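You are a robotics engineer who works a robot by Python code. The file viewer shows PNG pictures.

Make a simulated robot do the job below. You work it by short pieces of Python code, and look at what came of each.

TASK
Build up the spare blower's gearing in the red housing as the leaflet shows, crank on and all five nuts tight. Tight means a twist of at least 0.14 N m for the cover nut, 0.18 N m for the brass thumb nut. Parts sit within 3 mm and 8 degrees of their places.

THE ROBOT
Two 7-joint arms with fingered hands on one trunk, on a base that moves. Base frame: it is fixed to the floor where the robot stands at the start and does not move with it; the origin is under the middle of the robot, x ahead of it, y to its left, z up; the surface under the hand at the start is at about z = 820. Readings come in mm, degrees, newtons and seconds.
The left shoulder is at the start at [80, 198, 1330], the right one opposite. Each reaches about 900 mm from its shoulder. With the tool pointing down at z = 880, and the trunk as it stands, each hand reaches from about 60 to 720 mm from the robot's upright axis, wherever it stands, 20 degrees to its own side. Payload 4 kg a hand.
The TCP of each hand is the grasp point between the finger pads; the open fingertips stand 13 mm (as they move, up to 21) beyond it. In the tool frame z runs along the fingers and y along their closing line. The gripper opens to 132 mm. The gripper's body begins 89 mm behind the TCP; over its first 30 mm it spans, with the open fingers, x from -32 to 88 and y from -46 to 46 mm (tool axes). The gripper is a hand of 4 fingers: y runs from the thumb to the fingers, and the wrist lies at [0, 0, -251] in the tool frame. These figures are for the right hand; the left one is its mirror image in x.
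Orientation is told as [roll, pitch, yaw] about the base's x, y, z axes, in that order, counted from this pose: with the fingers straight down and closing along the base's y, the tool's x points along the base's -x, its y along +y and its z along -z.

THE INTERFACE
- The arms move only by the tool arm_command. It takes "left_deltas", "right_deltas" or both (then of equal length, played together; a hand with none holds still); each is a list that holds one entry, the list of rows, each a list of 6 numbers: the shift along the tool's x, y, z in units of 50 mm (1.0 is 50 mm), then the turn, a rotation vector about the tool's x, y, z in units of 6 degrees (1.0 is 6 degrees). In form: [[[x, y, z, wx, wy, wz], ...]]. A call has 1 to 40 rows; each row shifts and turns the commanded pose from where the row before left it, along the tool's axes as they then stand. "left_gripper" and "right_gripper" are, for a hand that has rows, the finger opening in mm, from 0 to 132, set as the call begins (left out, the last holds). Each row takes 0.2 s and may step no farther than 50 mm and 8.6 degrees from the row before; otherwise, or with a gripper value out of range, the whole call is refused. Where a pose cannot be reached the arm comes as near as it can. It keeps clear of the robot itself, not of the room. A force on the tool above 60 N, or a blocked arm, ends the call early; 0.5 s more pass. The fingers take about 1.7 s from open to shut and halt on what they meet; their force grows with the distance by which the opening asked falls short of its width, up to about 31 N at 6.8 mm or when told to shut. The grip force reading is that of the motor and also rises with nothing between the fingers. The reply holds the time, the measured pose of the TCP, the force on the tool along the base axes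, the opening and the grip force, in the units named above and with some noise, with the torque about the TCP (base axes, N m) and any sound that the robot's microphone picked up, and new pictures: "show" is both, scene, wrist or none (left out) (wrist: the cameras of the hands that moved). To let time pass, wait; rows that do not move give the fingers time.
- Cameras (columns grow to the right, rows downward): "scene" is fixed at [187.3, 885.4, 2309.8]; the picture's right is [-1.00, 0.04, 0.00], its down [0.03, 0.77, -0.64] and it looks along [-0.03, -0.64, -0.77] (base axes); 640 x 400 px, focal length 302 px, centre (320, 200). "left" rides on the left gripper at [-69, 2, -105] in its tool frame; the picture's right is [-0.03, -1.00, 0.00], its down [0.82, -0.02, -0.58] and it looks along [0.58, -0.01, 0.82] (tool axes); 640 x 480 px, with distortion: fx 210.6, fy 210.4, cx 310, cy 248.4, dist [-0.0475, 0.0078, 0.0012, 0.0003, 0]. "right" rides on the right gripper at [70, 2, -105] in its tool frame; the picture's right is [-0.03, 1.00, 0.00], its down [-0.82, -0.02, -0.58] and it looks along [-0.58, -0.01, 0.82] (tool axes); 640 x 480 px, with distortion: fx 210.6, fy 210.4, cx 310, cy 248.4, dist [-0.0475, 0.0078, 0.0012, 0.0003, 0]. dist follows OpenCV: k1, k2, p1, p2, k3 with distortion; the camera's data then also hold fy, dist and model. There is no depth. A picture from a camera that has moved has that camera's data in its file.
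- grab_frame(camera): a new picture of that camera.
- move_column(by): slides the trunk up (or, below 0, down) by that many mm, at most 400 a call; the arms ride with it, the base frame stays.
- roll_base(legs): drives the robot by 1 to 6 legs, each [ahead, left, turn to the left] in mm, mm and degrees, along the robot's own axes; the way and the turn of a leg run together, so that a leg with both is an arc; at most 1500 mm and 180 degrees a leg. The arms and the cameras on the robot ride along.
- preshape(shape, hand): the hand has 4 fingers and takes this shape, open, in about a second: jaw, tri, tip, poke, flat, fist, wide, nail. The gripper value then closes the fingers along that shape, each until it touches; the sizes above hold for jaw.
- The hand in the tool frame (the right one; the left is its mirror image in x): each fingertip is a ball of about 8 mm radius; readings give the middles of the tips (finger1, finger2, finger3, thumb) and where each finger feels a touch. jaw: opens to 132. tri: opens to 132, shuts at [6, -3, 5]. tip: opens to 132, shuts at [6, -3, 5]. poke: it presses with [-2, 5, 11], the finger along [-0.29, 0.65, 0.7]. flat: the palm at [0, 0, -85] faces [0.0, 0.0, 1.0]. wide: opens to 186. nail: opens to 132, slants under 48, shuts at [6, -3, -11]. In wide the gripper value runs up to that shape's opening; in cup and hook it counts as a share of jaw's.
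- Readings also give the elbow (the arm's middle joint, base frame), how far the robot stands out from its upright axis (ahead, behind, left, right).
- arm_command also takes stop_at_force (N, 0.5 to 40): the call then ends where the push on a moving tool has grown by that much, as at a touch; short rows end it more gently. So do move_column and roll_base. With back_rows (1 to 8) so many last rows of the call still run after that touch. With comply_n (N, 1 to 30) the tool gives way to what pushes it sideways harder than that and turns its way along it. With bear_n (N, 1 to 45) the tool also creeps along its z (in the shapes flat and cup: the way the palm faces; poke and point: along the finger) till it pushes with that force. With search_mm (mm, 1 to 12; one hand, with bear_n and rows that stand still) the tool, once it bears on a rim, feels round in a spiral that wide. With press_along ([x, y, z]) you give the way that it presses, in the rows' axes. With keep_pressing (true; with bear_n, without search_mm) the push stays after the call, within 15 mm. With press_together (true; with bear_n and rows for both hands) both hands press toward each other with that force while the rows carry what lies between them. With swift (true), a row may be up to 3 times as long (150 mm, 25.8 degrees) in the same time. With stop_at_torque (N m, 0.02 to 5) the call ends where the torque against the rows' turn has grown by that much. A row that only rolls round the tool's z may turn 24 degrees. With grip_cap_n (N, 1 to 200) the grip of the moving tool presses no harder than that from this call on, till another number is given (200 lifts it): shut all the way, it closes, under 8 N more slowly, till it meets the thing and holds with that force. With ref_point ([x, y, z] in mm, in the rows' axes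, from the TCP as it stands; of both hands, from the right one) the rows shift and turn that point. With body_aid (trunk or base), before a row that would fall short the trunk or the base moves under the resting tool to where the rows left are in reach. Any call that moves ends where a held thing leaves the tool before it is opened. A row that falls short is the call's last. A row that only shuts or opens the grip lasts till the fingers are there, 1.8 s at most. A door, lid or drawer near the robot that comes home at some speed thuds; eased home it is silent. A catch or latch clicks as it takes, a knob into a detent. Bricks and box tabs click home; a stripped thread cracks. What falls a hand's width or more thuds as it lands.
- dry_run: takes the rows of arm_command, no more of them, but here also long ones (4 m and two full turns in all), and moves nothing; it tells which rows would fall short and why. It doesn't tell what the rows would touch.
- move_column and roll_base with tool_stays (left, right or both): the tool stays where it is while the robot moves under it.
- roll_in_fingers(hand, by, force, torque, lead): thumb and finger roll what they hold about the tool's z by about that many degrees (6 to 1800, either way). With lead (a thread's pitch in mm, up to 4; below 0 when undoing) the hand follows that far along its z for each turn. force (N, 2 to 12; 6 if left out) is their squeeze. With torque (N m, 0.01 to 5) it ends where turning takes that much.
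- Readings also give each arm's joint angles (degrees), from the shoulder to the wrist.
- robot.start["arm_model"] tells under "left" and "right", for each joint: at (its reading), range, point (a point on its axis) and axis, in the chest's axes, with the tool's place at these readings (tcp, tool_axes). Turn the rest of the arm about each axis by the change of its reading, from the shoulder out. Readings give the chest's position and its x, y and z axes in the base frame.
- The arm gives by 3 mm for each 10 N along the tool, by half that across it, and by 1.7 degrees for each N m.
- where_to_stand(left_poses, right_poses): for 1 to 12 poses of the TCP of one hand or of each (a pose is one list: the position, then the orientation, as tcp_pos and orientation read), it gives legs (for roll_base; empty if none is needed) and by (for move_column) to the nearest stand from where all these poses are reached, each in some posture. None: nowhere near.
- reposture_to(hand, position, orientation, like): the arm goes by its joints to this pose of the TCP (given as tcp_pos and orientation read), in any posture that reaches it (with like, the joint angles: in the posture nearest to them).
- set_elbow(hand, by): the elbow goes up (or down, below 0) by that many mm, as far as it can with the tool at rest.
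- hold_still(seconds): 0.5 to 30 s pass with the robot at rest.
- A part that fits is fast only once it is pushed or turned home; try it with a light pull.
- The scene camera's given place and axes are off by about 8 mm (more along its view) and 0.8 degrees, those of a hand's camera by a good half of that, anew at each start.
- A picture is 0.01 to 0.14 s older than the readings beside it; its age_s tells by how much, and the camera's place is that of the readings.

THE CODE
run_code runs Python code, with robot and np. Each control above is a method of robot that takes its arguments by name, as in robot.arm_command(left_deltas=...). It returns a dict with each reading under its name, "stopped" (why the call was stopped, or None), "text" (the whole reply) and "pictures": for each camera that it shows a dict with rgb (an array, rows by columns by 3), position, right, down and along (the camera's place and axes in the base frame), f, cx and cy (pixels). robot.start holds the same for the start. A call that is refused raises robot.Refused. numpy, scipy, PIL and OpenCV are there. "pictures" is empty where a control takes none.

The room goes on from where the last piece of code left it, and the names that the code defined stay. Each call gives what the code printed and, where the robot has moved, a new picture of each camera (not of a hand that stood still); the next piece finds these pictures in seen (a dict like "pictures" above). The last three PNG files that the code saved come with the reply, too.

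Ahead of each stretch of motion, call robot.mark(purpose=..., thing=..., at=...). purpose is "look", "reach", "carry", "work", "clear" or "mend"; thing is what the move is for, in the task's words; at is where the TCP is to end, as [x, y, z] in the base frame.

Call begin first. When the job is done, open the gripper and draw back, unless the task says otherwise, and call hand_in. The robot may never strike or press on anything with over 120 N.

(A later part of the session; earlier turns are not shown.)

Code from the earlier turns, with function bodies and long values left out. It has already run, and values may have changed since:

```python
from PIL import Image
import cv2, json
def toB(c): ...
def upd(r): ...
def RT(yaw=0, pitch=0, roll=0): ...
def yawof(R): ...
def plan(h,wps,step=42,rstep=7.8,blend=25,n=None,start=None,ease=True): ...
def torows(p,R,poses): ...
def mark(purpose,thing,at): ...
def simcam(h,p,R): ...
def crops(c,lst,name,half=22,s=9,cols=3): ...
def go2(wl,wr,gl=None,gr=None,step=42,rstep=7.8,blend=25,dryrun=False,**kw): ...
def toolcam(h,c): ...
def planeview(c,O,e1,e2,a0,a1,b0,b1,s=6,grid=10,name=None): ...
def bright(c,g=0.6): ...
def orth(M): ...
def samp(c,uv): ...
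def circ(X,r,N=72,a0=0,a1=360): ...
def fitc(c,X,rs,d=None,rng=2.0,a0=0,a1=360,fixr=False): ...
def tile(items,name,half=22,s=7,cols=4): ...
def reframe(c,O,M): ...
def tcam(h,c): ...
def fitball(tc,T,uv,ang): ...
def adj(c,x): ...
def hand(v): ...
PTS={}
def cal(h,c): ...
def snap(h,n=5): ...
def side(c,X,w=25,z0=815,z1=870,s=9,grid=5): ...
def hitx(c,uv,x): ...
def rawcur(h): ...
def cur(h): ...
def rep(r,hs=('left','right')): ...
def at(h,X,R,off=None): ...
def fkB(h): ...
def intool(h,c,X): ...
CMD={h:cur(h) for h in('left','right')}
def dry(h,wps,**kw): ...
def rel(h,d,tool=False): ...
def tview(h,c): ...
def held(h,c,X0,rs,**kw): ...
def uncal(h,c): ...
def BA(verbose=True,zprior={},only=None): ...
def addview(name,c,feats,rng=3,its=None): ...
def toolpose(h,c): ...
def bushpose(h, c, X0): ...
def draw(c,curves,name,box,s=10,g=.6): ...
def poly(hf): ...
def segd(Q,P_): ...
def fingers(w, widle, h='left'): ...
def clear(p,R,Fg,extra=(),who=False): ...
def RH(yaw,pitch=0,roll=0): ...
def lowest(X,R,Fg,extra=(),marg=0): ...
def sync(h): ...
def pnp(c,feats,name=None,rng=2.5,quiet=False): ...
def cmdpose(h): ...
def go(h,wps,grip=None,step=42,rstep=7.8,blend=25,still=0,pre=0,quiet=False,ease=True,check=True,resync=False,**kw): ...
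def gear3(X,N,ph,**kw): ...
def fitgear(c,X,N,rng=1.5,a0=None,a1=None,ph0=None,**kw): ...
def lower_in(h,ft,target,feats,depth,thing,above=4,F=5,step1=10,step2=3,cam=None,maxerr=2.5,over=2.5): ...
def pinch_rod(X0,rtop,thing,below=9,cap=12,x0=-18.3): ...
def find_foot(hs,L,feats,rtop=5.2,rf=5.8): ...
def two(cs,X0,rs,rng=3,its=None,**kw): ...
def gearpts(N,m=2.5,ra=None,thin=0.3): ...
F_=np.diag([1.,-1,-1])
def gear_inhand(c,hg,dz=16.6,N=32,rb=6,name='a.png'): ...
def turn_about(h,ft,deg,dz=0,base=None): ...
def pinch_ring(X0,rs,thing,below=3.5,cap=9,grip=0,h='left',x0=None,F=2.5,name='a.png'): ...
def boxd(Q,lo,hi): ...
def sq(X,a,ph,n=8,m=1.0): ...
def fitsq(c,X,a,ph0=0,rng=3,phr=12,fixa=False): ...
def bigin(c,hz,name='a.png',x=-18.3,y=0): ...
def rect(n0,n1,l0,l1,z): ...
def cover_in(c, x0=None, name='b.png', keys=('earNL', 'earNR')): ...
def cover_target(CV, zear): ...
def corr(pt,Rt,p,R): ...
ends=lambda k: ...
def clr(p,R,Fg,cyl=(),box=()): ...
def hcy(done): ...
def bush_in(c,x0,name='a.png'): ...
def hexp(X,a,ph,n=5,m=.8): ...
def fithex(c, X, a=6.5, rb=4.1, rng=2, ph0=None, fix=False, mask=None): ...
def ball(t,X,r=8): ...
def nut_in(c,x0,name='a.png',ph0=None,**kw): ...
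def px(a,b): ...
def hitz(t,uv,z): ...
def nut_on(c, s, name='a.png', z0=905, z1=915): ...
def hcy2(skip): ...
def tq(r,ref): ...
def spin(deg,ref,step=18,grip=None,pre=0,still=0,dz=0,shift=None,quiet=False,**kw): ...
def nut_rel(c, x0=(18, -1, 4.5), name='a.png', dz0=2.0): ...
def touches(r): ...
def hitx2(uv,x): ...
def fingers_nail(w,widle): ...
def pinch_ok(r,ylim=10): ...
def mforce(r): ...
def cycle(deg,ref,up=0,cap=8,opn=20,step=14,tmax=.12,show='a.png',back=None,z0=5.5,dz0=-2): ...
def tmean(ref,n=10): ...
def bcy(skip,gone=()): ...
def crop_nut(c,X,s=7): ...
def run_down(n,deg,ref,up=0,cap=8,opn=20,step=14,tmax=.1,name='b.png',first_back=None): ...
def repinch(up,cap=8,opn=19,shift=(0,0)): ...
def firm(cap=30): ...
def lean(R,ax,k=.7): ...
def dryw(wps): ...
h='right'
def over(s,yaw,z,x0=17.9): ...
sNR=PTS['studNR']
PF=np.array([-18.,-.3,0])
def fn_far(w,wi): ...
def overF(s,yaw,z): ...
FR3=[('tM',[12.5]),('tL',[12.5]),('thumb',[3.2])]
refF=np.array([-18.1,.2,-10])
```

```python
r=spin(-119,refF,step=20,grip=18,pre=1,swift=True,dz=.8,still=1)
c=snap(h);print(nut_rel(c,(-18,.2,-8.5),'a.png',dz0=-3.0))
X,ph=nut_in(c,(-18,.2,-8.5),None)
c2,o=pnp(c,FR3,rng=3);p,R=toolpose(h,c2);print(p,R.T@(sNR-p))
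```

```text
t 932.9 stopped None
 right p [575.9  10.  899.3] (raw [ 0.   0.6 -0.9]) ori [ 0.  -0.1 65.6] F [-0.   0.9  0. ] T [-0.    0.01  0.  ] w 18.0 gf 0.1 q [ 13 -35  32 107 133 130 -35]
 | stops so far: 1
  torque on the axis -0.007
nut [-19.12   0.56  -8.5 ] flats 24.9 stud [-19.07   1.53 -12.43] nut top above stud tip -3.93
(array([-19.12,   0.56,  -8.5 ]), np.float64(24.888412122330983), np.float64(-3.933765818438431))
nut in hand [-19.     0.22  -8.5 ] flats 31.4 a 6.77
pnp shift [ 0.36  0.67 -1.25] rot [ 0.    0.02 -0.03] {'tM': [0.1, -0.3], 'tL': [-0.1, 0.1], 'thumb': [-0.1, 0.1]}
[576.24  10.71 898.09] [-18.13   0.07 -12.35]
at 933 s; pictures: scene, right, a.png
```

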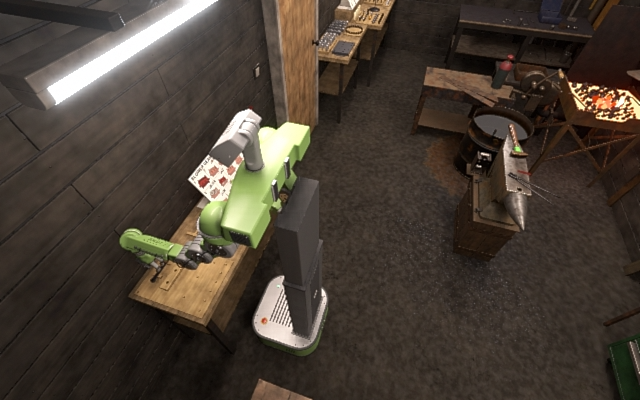

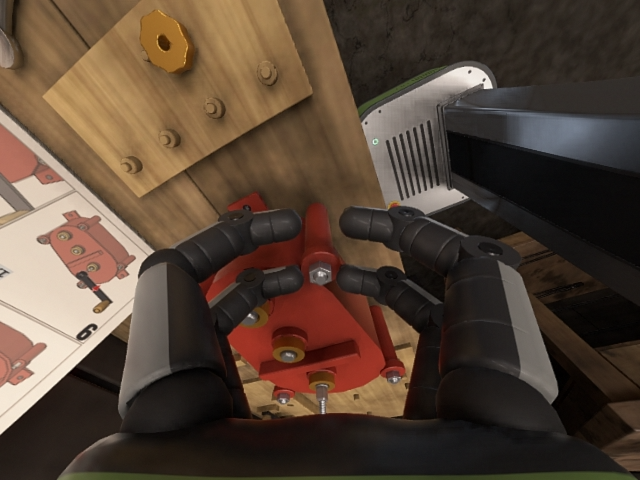

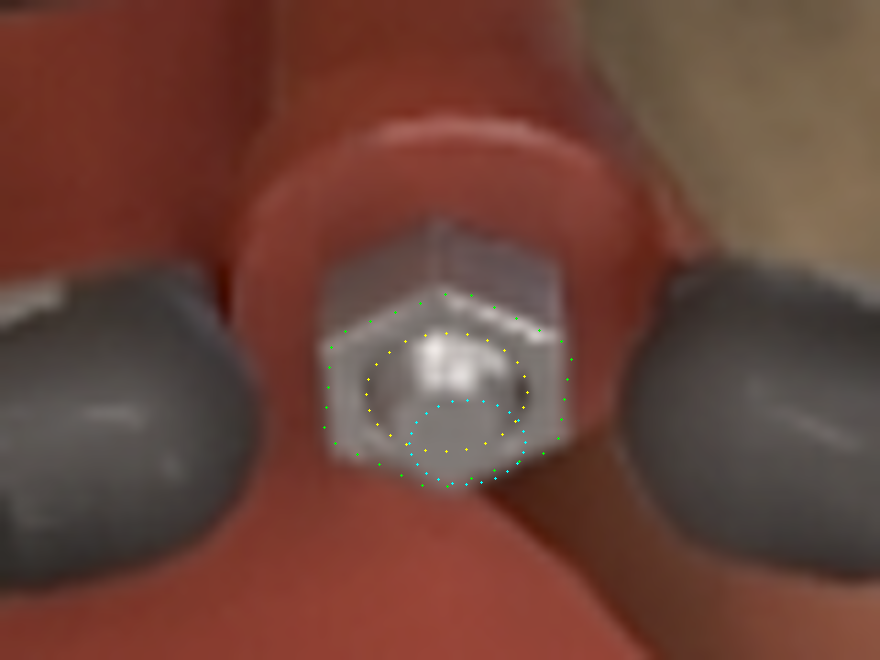

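```python
refT=np.array([-18.3,.2,-8])
r=firm(28)
if pinch_ok(r):
    r=spin(116,refT,step=4,stop_at_torque=.2,still=1)
    Image.fromarray(crop_nut(snap(h),refF,10)).save('a.png');tmean(refT,5)
```

```text
grip 27.4  [-, [-20.6, 5.9, -4.5], [-15.8, -7.2, -6.1], -] [-0.9  0.2  0.3]
t 942.3 stopped None
 right p [572.4  43.2 897.8] (raw [-0.8 -0.5  0.4]) ori [  0.1  -0.1 -50.5] F [0.6 2.1 4.4] T [-0.03 -0.05  0.1 ] w 2.7 gf 27.8 q [  6 -29  18 117 130 134  86]
 | right_touch: [-, [-18.0, 5.2, -2.9], [-20.3, -9.1, -4.8], -]
 | stops so far: 1
  torque on the axis 0.066
torque 0.052 +- 0.004 F [0.7 1.6 3.7] t 944.8
at 945 s; pictures: scene, right, a.png
```

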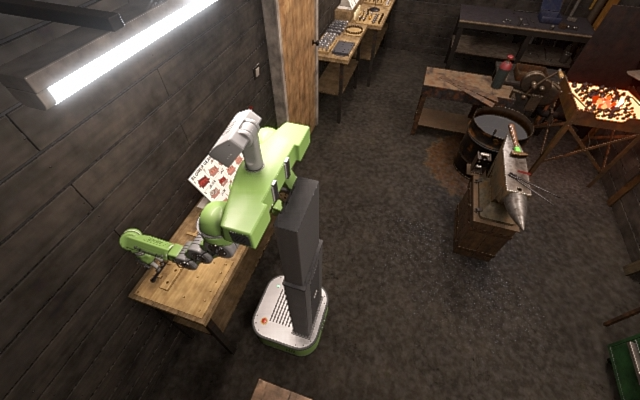

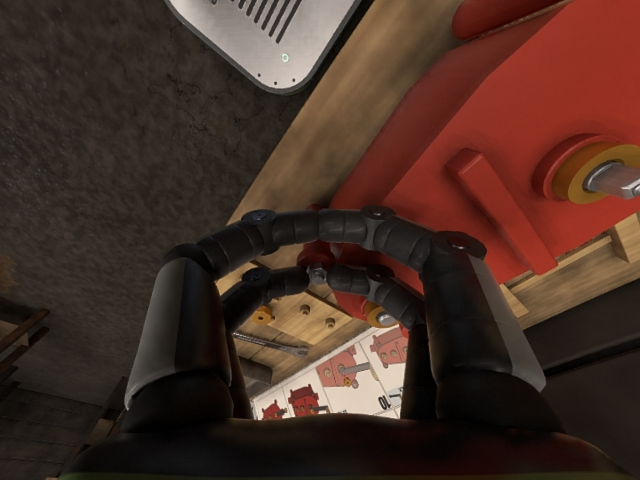

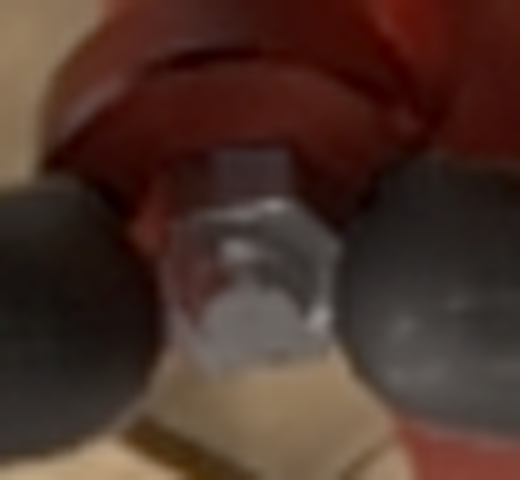

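```python
c=snap(h);X,ph=nut_in(c,(-18,.2,-8),'b.png')
# flats read ph now; a swing back by b changes them by +b
b=(30-ph)%60+60;print(b)
r=spin(-b,refT,step=20,grip=17,pre=1,swift=True,dz=0,still=1)
c=snap(h);X,ph=nut_in(c,(-18,.2,-8.5),'a.png')
c2,o=pnp(c,[('tM',[12.5]),('thumb',[3.2]),('tL',[12.5])],'c.png',rng=3);p,R=toolpose(h,c2);print(p,R.T@(sNR-p))
```

```text
nut in hand [-16.48   0.01  -8.  ] flats 24.7 a 6.57
65.28608938690218
t 947.1 stopped None
 right p [564.9  22.9 898.6] (raw [ 0.3 -0.5 -0.6]) ori [-0.1 -0.1 14.7] F [-0.3  0.4 -1.2] T [-0.01 -0.05  0.  ] w 17.5 gf 0.1 q [ 11 -34  25 113 132 131  17]
 | stops so far: 1
  torque on the axis -0.009
nut in hand [-19.09  -0.09  -8.5 ] flats 6.7 a 6.86
pnp shift [ 1.49  0.02 -0.65] rot [-0.02 -0.04  0.13] {'tM': [0.8, -0.5], 'thumb': [0.0, -0.0], 'tL': [-1.8, 1.0]}
[566.49  22.87 897.97] [-17.72  -0.1  -12.47]
at 947 s; pictures: scene, right, b.png, a.png, c.png
```

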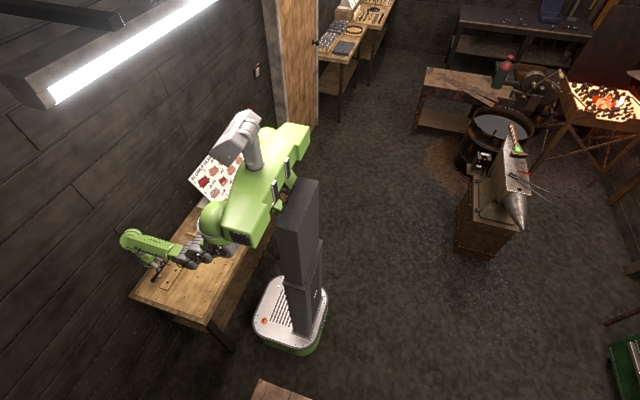

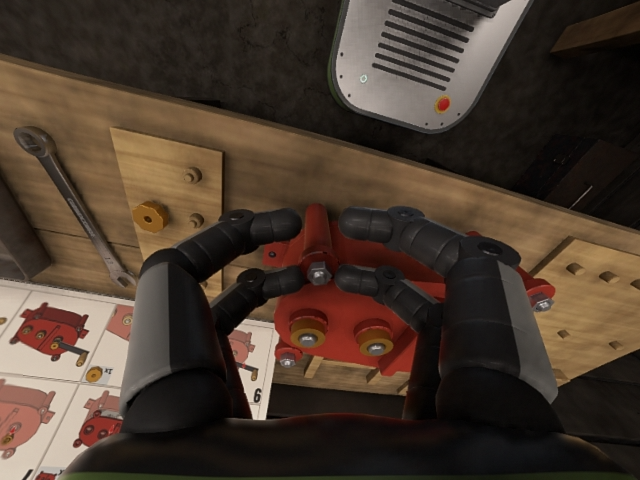

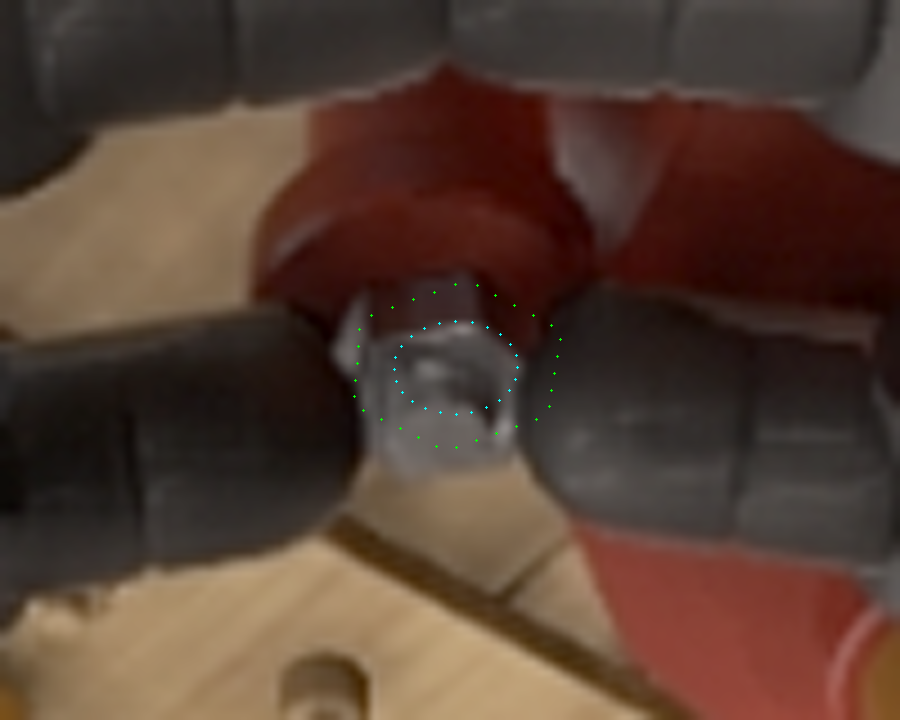

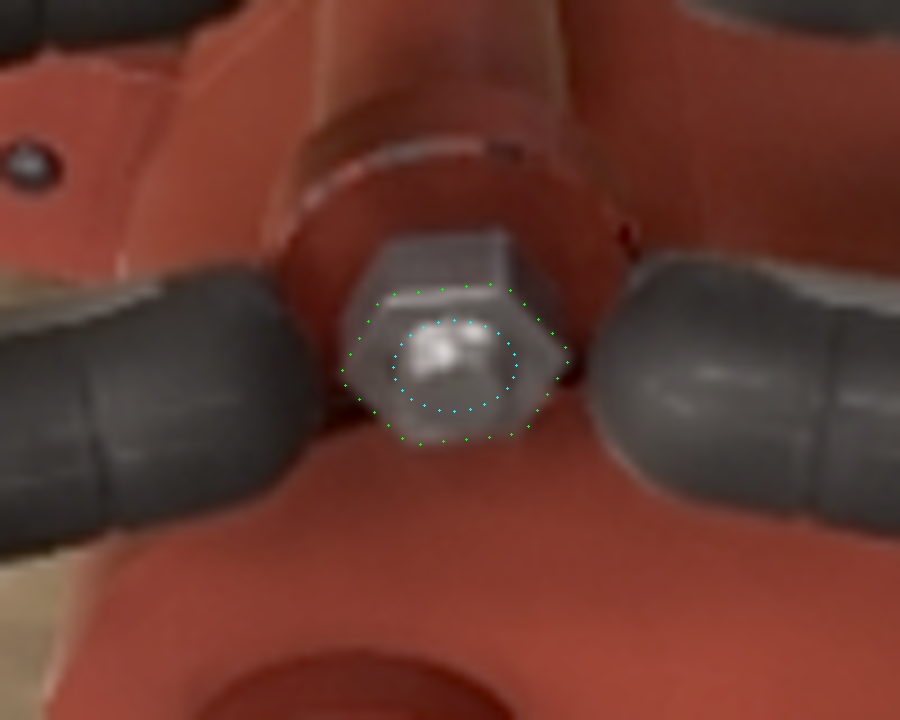

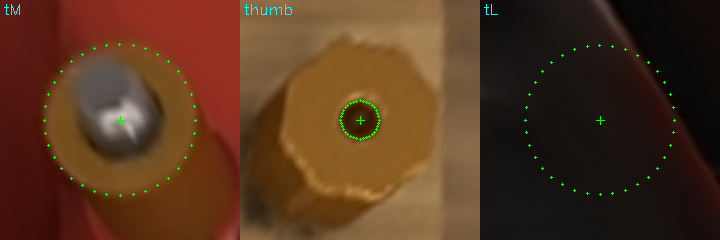

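```python
r=spin(-38,refT,step=10,still=1,quiet=True)
c=snap(h);X,ph=nut_in(c,(-18,.2,-9.4),'a.png')
r=firm(31)
if pinch_ok(r):
    for i in range(4):
        rows=[[0,0,0,0,0,2/6]]*2+[[0]*6]*2
        r=upd(robot.arm_command(right_deltas=[rows],ref_point=[float(x) for x in refT]));T=np.mean([tq(r,refT)]+[tq(upd(robot.hold_still(seconds=.5)),refT)]);print(i,T,touches(r),r['right_finger_force'],mforce(r))
        if T>.2: break
    sync(h);Image.fromarray(crop_nut(snap(h),refF,10)).save('b.png')
```

```text
Traceback (most recent call last):
  File "code246", line 1, in <module>
    r=spin(-38,refT,step=10,still=1,quiet=True)
  File "code162", line 12, in spin
    r=upd(robot.arm_command(**a,**kw));sync(h)
          ~~~~~~~~~~~~~~~~~^^^^^^^^^^
Refused: row 1 steps farther than a row can; nothing moved
at 947 s; pictures: scene
```

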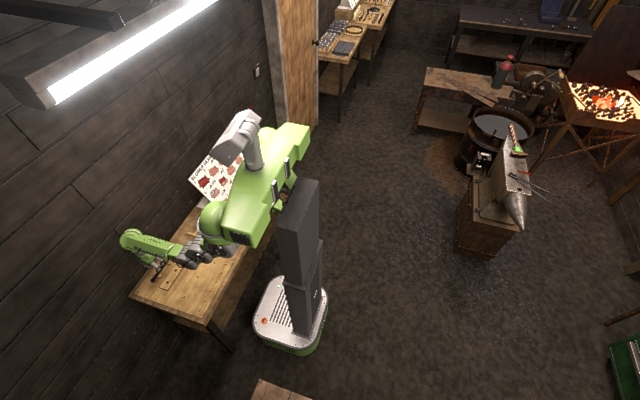

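```python
r=spin(-38,refT,step=8,still=1,quiet=True)
c=snap(h);X,ph=nut_in(c,(-18,.2,-9.4),'a.png')
r=firm(31)
if pinch_ok(r):
    for i in range(4):
        rows=[[0,0,0,0,0,2/6]]*2+[[0.]*6]*2
        r=upd(robot.arm_command(right_deltas=[rows],ref_point=[float(x) for x in refT]));T=np.mean([tq(r,refT)]+[tq(upd(robot.hold_still(seconds=.5)),refT)]);print(i,T,touches(r),r['right_finger_force'],mforce(r))
        if T>.2: break
    sync(h);Image.fromarray(crop_nut(snap(h),refF,10)).save('b.png')
```

```text
nut in hand [-17.31   0.78  -9.4 ] flats 28.5 a 6.73
grip 30.6  [-, [-13.5, 6.8, -4.3], [-19.3, -5.6, -4.4], -] [-0.2  0.2  0.8]
0 0.221  [-, [-20.2, 7.4, -4.2], [-14.9, -6.6, -4.0], -] 30.7 [0.  0.7 0.7]
at 952 s; pictures: scene, right, a.png, b.png
```

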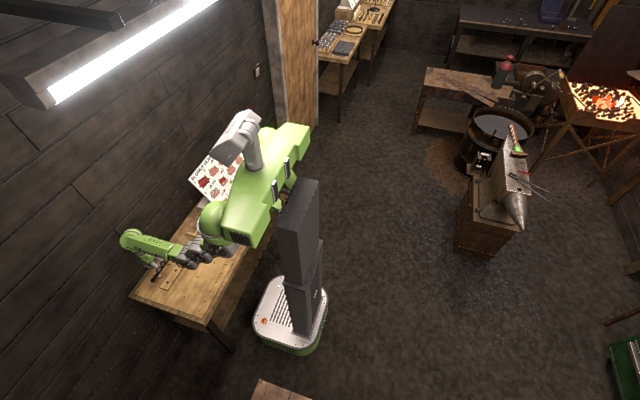

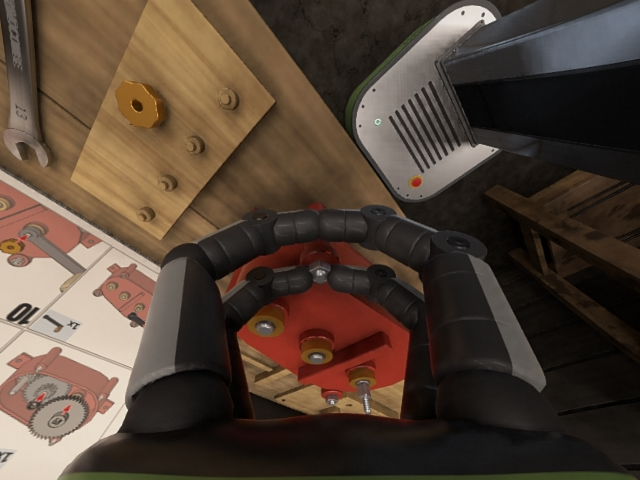

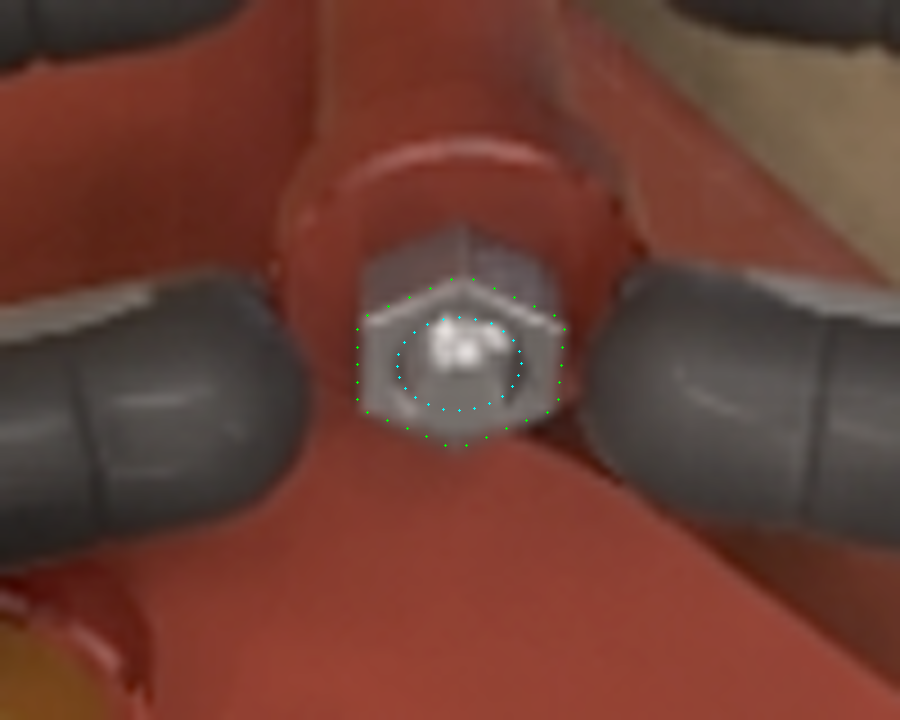

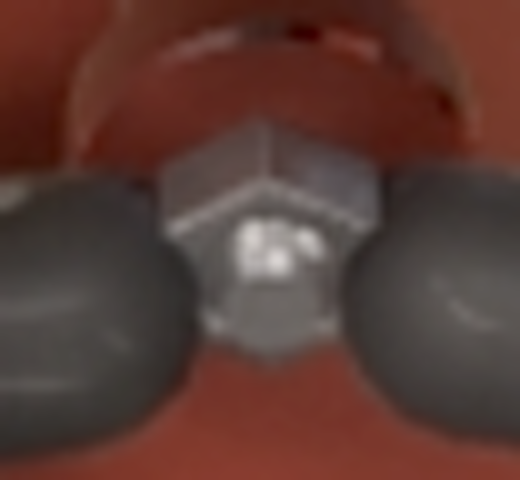

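```python
r=spin(3,refT,step=1.5,still=2);tmean(refT,4)
Image.fromarray(crop_nut(snap(h),refF,10)).save('b.png')
```

```text
t 953.0 stopped None
 right p [571.7  14.4 899.9] (raw [-1.2  0.8 -2. ]) ori [ 0.   0.1 46.6] F [-0.6  0.8  2.3] T [ 0.06 -0.03  0.33] w 1.1 gf 31.0 q [ 12 -35  30 109 133 130 -16]
 | left_mean force: [-0.3, -0.14, -0.14]
 | right_mean force: [-0.08, 0.98, 1.78]
 | right_touch: [-, [-20.8, 6.4, -4.3], [-14.2, -7.2, -4.3], -]
 | stops so far: 1
  torque on the axis 0.311
torque 0.311 +- 0.014 F [0.  0.6 1.2] t 955.0
at 955 s; pictures: scene, b.png
```

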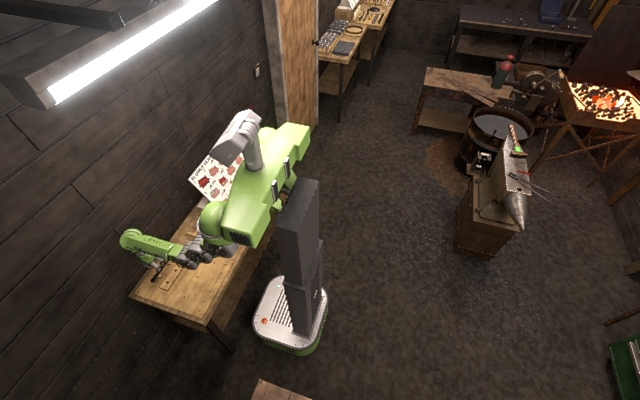

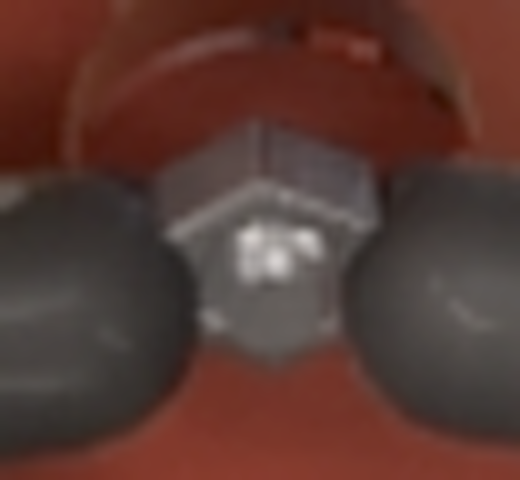

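```python
c=snap(h);c2,o=pnp(c,[('tM',[12.5]),('thumb',[3.2]),('tR',[12.5])],rng=3)
im=planeview(bright(c2,.7),(0,0,828),(0,-1,0),(-1,0,0),40,240,-740,-530,4,grid=20,name='a.png')
cl=snap('left');Image.fromarray(cv2.resize(bright(cl,.7)['rgb'],None,fx=2,fy=2,interpolation=cv2.INTER_CUBIC)).save('b.png')
im=planeview(bright(cl,.7),(0,0,841),(0,-1,0),(-1,0,0),-560,-380,-930,-830,6,grid=10,name='c.png')
```

```text
pnp shift [-0.2   0.12 -1.56] rot [ 0.05  0.01 -0.02] {'tM': [-0.1, -0.1], 'thumb': [-0.0, 0.1], 'tR': [0.2, -0.1]}
at 955 s; pictures: a.png, b.png, c.png
```

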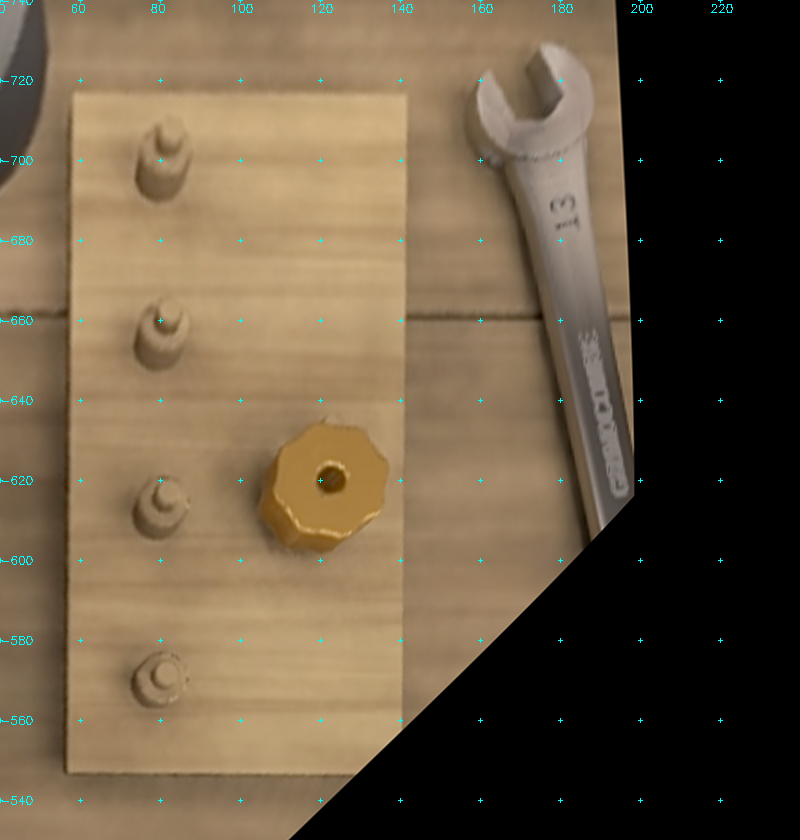

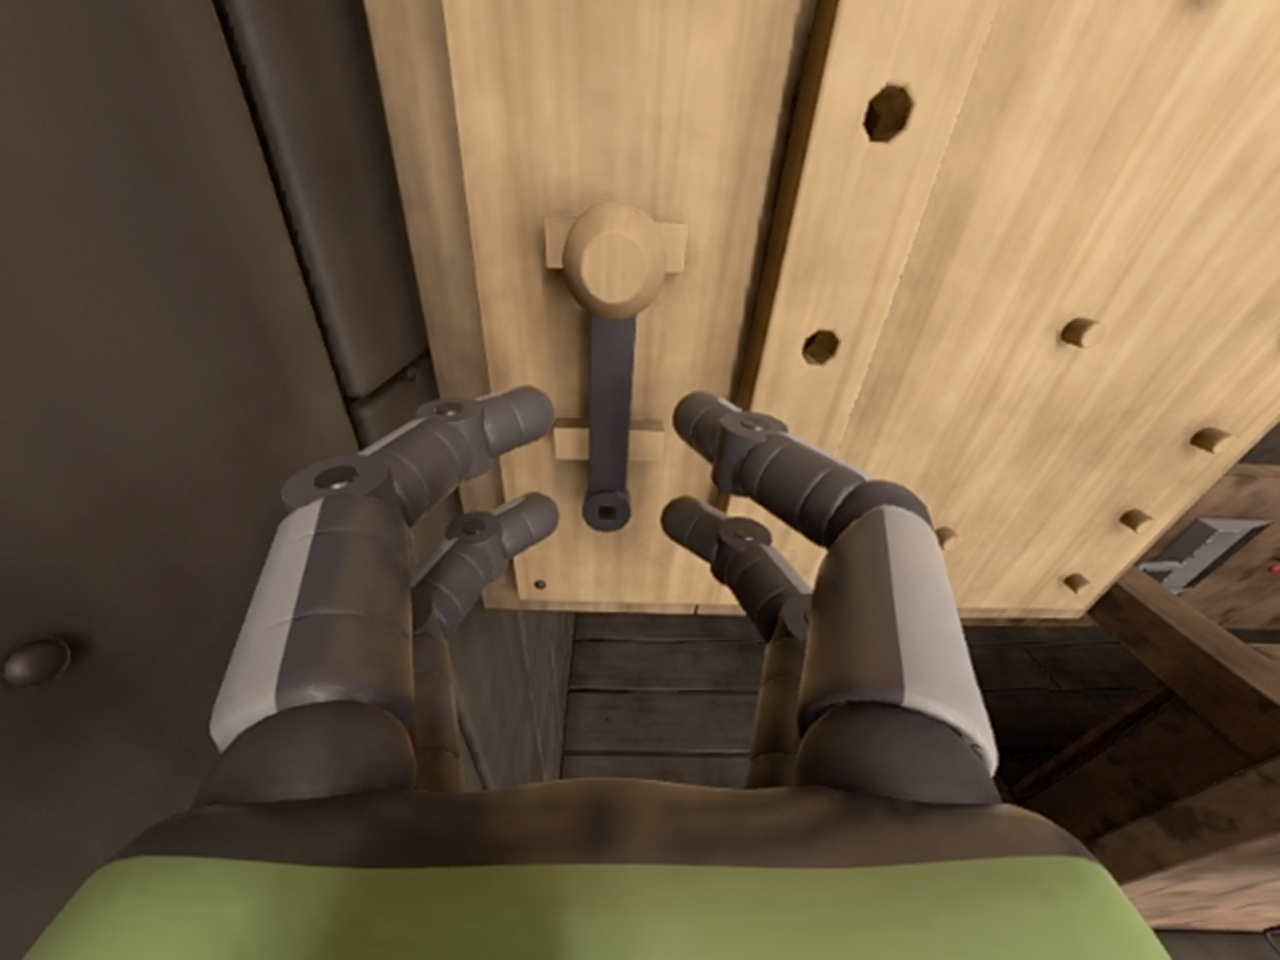

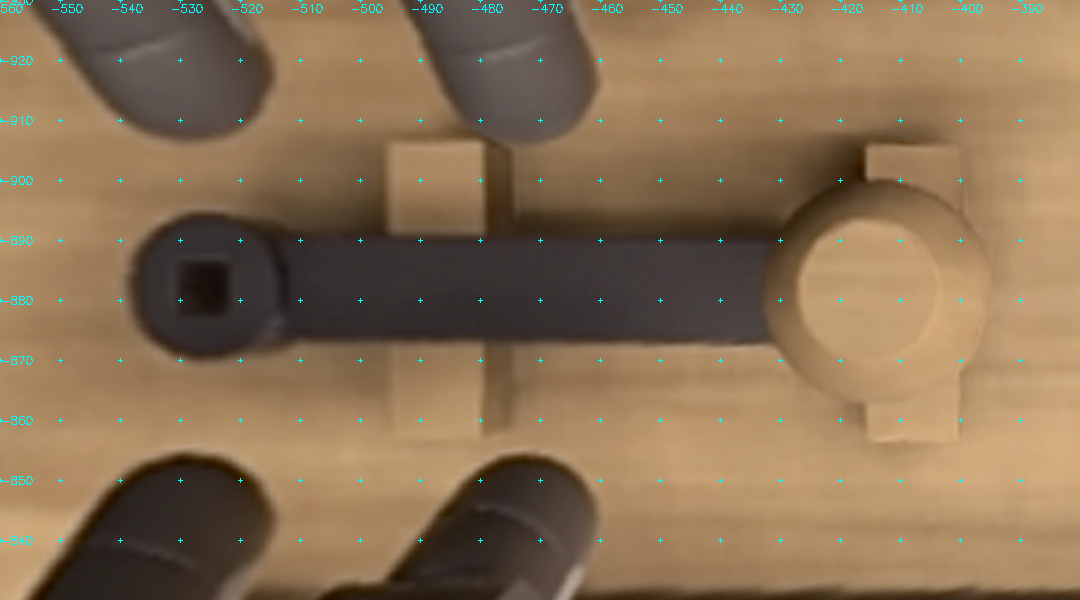

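```python
tn=PTS['thumb'].copy()
cyl=[q for q in bcy('thumb',('nut1','nut4','nut2'))]
for y in (100,105,110,115,120,125):
    R=RT(y);p=at(h,(tn[0],tn[1],837.3-11.2),R,PF);print(y,clr(p,R,fn_far(26,26),cyl),clr(p,R,fn_far(21,6),cyl))
p0,R0=CMD[h];Rp=RT(112);pP=at(h,(tn[0],tn[1],858),Rp,PF)
wps=[(p0+[0,0,24],R0,8),(np.array([590,-40,922.]),RT(75),25),(pP+[0,5,25],RT(105),15),(pP,Rp)]
dry(h,wps);dry(h,wps+[(pP-[0,0,32],Rp)])
```

```text
100 (np.float64(2.1), 'pin') (np.float64(-0.2), 'pin')
105 (np.float64(3.5), 'pin') (np.float64(1.1), 'pin')
110 (np.float64(5.0), 'pin') (np.float64(2.5), 'pin')
115 (np.float64(4.2), 'peg') (np.float64(3.9), 'pin')
120 (np.float64(1.3), 'peg') (np.float64(3.3), 'peg')
125 (np.float64(-1.5), 'pegpin') (np.float64(1.6), 'peg')
10 rows: every row is in reach
11 rows: every row is in reach
at 955 s; pictures: scene
```

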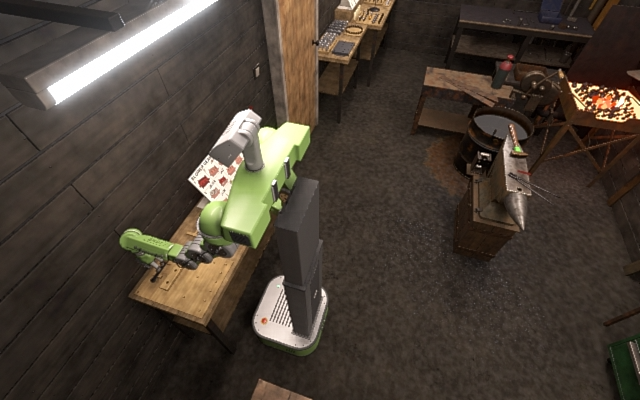

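```python
mark('reach','brass thumb nut',pP)
r=go(h,wps,grip=36,pre=2,still=1)
cT=snap(h);X,rr=fitc(cT,tn,[3.2],rng=3);p,R=toolpose(h,cT);print(X,rr,R.T@(X-p))
tile([(bright(cT,.7),X,[3.2,13],'thumb')],'a.png',half=24,s=14,cols=1)
```

```text
t 959.2 stopped None
 right p [ 619.1 -135.2  857.7] (raw [-1.4  0.4 -1. ]) ori [  0.1   0.1 111.3] F [-0.4  0.1  1.6] T [-0.04 -0.01 -0.02] w 36.0 gf 0.1 q [ 36 -17  31  83 140 119 -98]
 | stops so far: 1
  cmd [ 619.4 -133.1  858. ]
[ 613.11 -116.12  841.32] [3.38] [-19.97  -1.4   16.36]
at 959 s; pictures: scene, right, a.png
```

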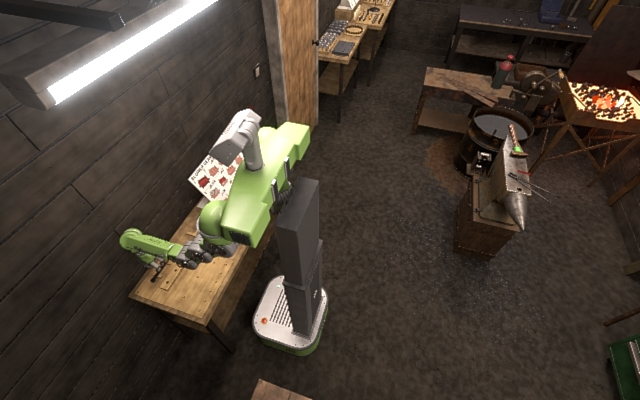

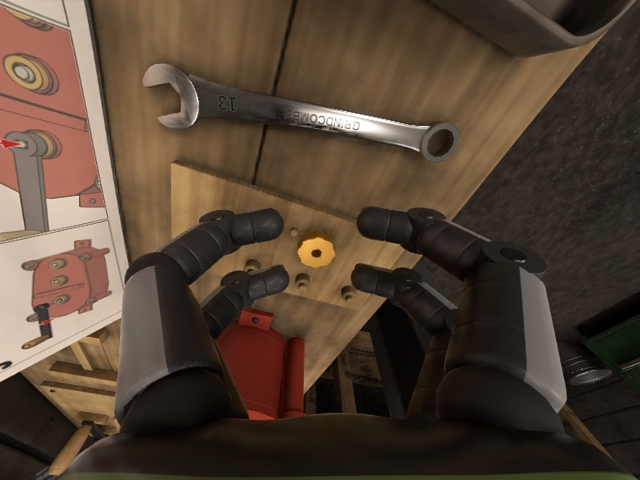

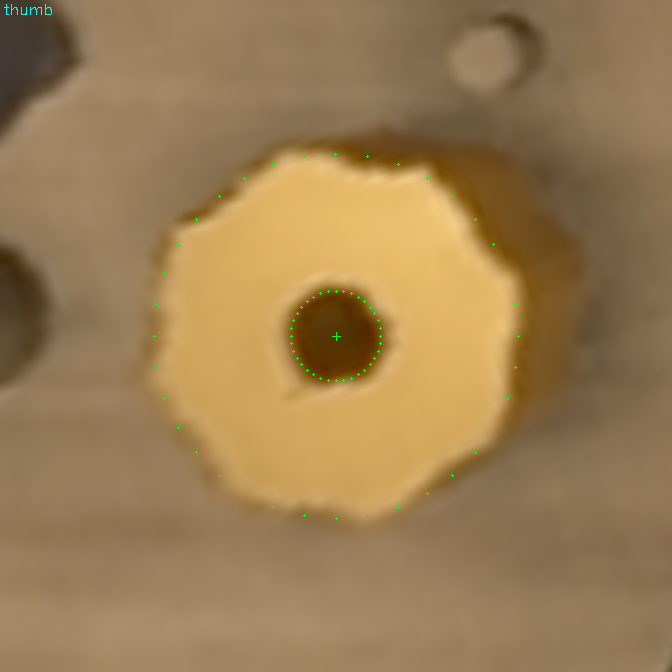

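```python
h='left';sync(h)
cA=cl
w=(np.array([881.,451,872]),RT(270));mark('reach','crank',w[0])
r=go(h,[w],step=14,still=1,stop_at_force=5)
cB=snap(h)
hub=np.array([881.,521,849])
XA,ra=fitc(cA,hub,[12],rng=3);XB,rb=fitc(cB,hub,[12],rng=3);print(XA,ra,XB,rb)
tile([(bright(cA,.6),XA,ra,'A'),(bright(cB,.6),XB,rb,'B')],'a.png',half=22,s=10,cols=2)
im=planeview(bright(cB,.7),(0,0,847),(0,-1,0),(-1,0,0),-560,-380,-930,-830,6,grid=10,name='c.png')
```

```text
t 961.1 stopped None
 left p [879.2 450.6 872.3] (raw [-0.1  1.  -0.7]) ori [ -0.1   0.1 -89.8] F [ 0.   0.  -0.3] T [ 0.03 -0.01  0.01] w 33.0 gf 0.2 q [ -1  45 -17  60 146 106 147]
 | stops so far: 1
  cmd [881. 451. 872.]
[882.13 520.   849.  ] [11.82] [881.22 520.59 849.  ] [11.93]
at 961 s; pictures: scene, left, a.png, c.png
```

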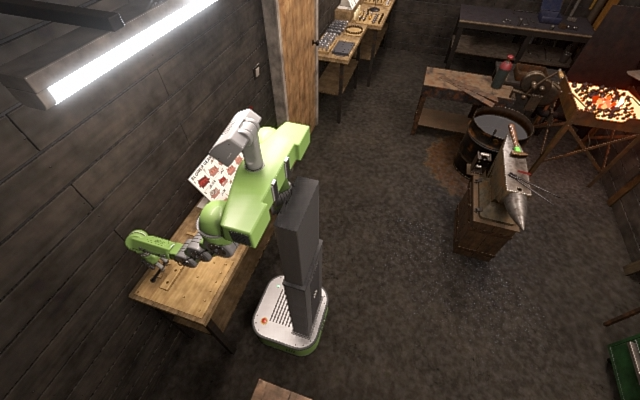

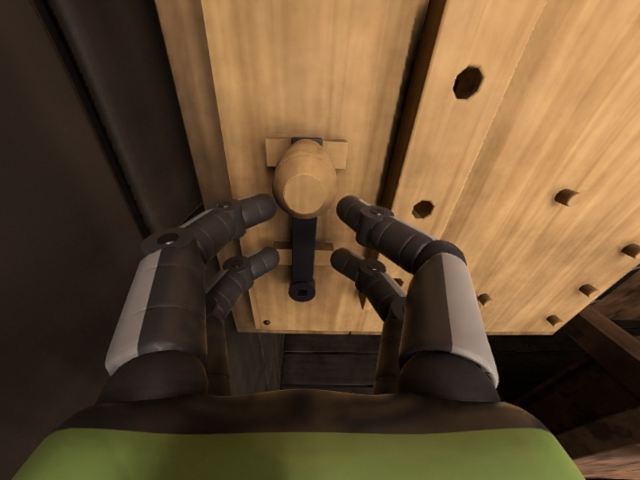

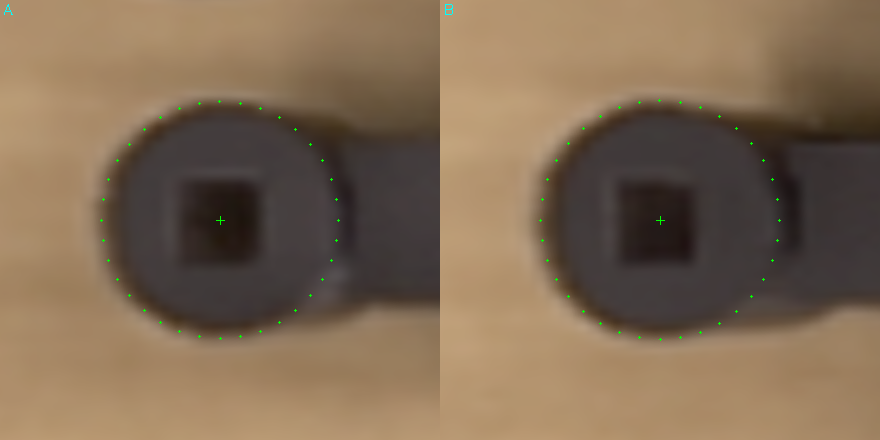

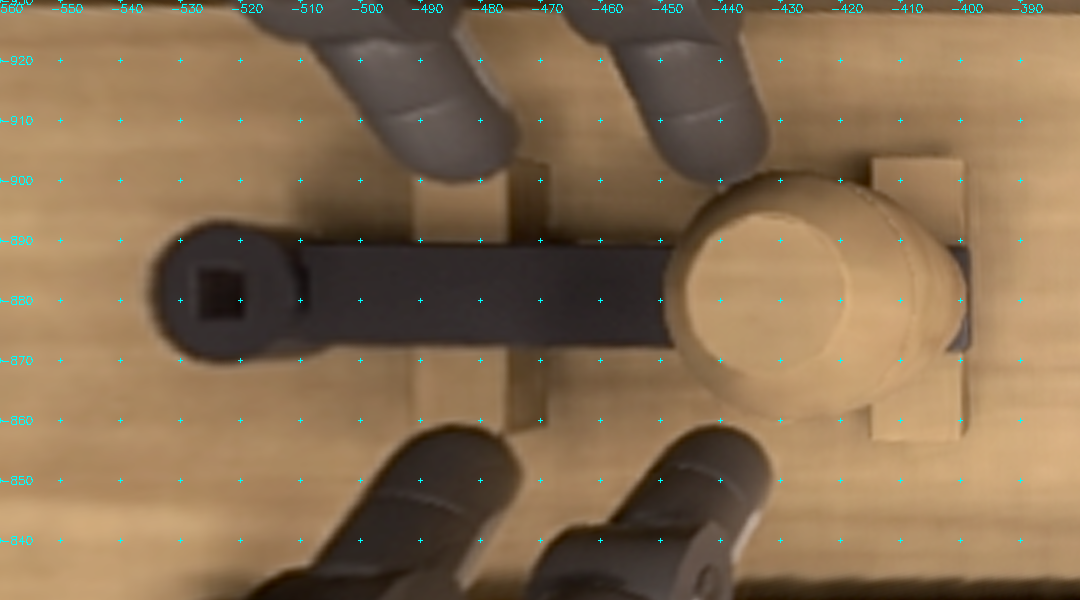

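```python
p,R=toolpose(h,cB);print(p)
d=np.array([881.0,449.5,849.2])-p;w=rel(h,d);mark('reach','crank',w[0])
r=go(h,[rel(h,(d[0],d[1],d[2]*.4)),w],step=7,blend=3,still=1,stop_at_force=4)
cC=snap(h);XC,rc=fitc(cC,hub,[12],rng=3);p,R=toolpose(h,cC);print(XC,rc,R.T@(XC-p))
print(two([cA,cB,cC],hub,[12]))
im=planeview(bright(cC,.7),(0,0,847),(0,-1,0),(-1,0,0),-560,-380,-930,-830,6,grid=10,name='c.png')
```

```text
[879.25 450.56 872.32]
t 962.6 stopped None
 left p [881.8 451.1 849.6] (raw [-0.4 -0.6 -2.7]) ori [ -0.1   0.  -89.7] F [-0.1 -0.4  0. ] T [-0.02 -0.04 -0.03] w 33.0 gf 0.0 q [ -1  48 -18  52 150  98 151]
 | stops so far: 1
  cmd [882.8 449.9 848.9]
[881.79 522.2  849.  ] [12.01] [71.13  0.34  0.68]
(array([881.7 , 517.01, 852.74]), [array([ 0.4, -0.1]), array([-0.6,  0.3]), array([ 0.2, -0.3])])
at 963 s; pictures: scene, left, c.png
```

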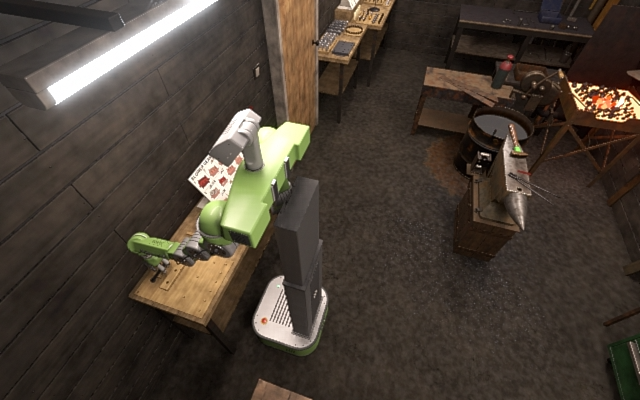

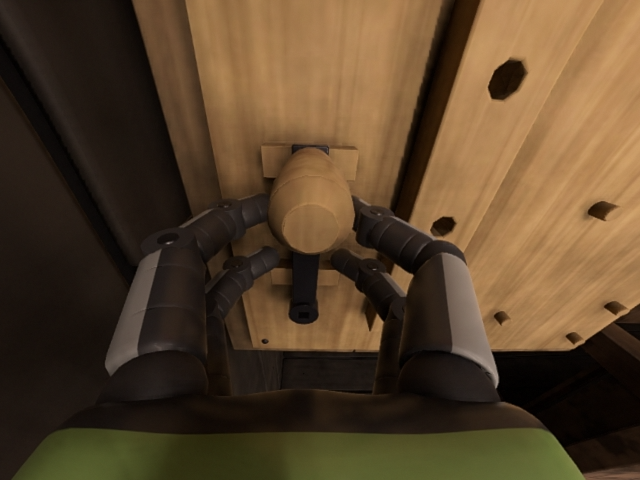

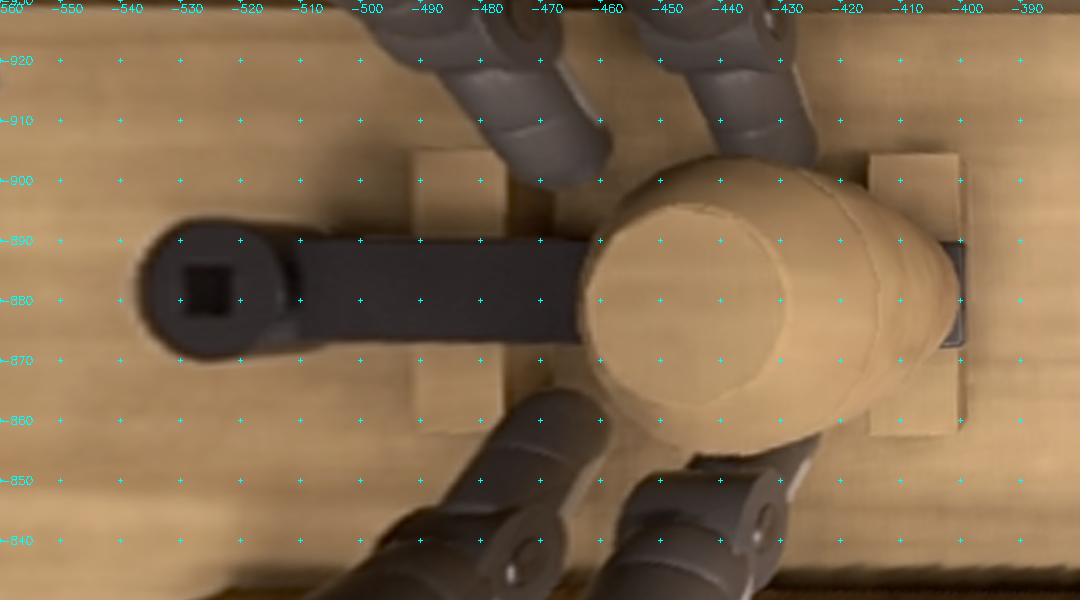

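```python
mark('reach','crank',CMD[h][0])
r=go(h,[],grip=0,still=4,grip_cap_n=20);print(r['left_fingertips'])
cD=snap(h);XD,rd=fitc(cD,hub,[12],rng=3);p,R=toolpose(h,cD);hD=R.T@(XD-p);print(hD)
if len([q for q in r['left_touch'] if q])==4:
    w=rel(h,(0,0,14));mark('carry','crank',w[0])
    r=go(h,[w],step=6,still=2,stop_at_force=8)
    cE=snap(h);hs,rr,it=held(h,cE,hD,[12],rng=3);print(hs,rr)
```

```text
t 964.2 stopped None
 left p [881.8 451.2 849.5] (raw [-0.3 -0.5 -2.8]) ori [ -0.   -0.  -89.7] F [ 0.3 -0.3  1.1] T [-0.02  0.    0.02] w 12.6 gf 20.2 q [ -1  48 -18  52 150  98 151]
 | left_mean force: [-0.1, -0.04, 0.06]
 | left_touch: [[-19.3, 10.2, 4.8], [17.8, 8.7, 5.1], [19.3, -9.5, 4.6], [-18.2, -8.2, 5.1]]
 | right_mean force: [0.05, 0.03, 0.11]
 | stops so far: 1
  cmd [882.8 449.9 848.9]
[[-18.0, 14.4, 5.2], [17.2, 14.0, 5.2], [18.5, -13.3, 4.9], [-17.5, -13.2, 4.5]]
[71.86 -0.61  0.48]
t 965.6 stopped None
 left p [881.9 450.7 863.8] (raw [-0.  -0.4  0. ]) ori [ -0.    0.1 -89.7] F [ 0.4 -0.7 -0.4] T [-0.01 -0.03 -0.03] w 12.7 gf 19.8 q [ -1  46 -17  56 148 103 149]
 | left_mean force: [0.12, -0.31, -1.56]
 | left_touch: [[-19.8, 10.0, 5.0], [18.2, 8.9, 4.6], [18.8, -8.9, 4.3], [-18.3, -7.6, 4.8]]
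 | right_mean force: [0.21, -0.12, -0.53]
 | stops so far: 1
  cmd [882.8 449.9 862.9]
[72.13 -0.62  0.48] [12.15]
at 966 s; pictures: scene, left
```

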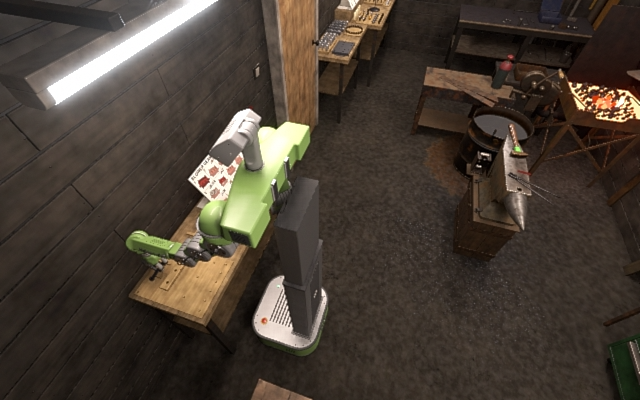

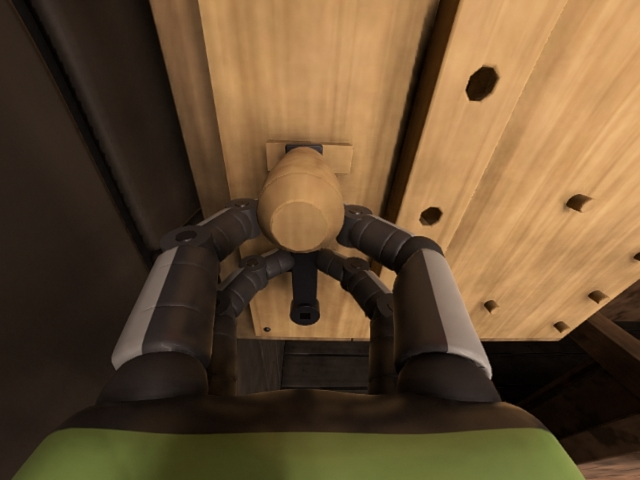

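```python
def tcam(c): return reframe(tview(h,c),np.zeros(3),F_)
print(F_)
# handle top from the three views on the way in
its=[]
Ht=two([cA,cB,cC],np.array([880.5,408,909.]),[7.4],rng=3,its=its);print(Ht,[q[2] for q in its])
tile(its,'a.png',half=18,s=8,cols=3)
for nm,c in(('C',cC),('D',cD),('E',cE)):
    cc=tcam(c);p,R=toolpose(h,cC);x0=R.T@(Ht[0]-p)
    X,rr=fitc(cc,F_@x0,[7.4],rng=4);Xh,ph,a=fitsq(cc,F_@np.array([71.5,0,.5]),4.3,rng=2);print(nm,'handle top',(F_@X).round(2),rr,'hole',(F_@Xh).round(2),round(ph,1),round(a,2))
ims=[planeview(bright(tcam(c),.6),F_@np.array([0,0,3.]),F_@np.array([1,0,0.]),F_@np.array([0,1,0.]),-60,95,-25,25,7,grid=10) for c in(cC,cE)]
Image.fromarray(np.vstack(ims)).save('b.png')
```

```text
[[ 1.  0.  0.]
 [ 0. -1.  0.]
 [ 0.  0. -1.]]
(array([881.02, 407.5 , 912.67]), [array([ 1.1, -0.2]), array([-1.8,  0.8]), array([ 0.4, -0.7])]) [array([7.07]), array([7.07]), array([7.16])]
C handle top [-43.46  -1.63 -63.06] [7.2] hole [71.24  0.31  0.5 ] -0.7 3.93
D handle top [-43.68   0.97 -63.06] [7.34] hole [72.28 -1.01  0.5 ] 0.1 3.97
E handle top [-44.04   0.94 -63.06] [7.36] hole [72.37 -0.9   0.5 ] 1.4 3.86
at 966 s; pictures: a.png, b.png
```

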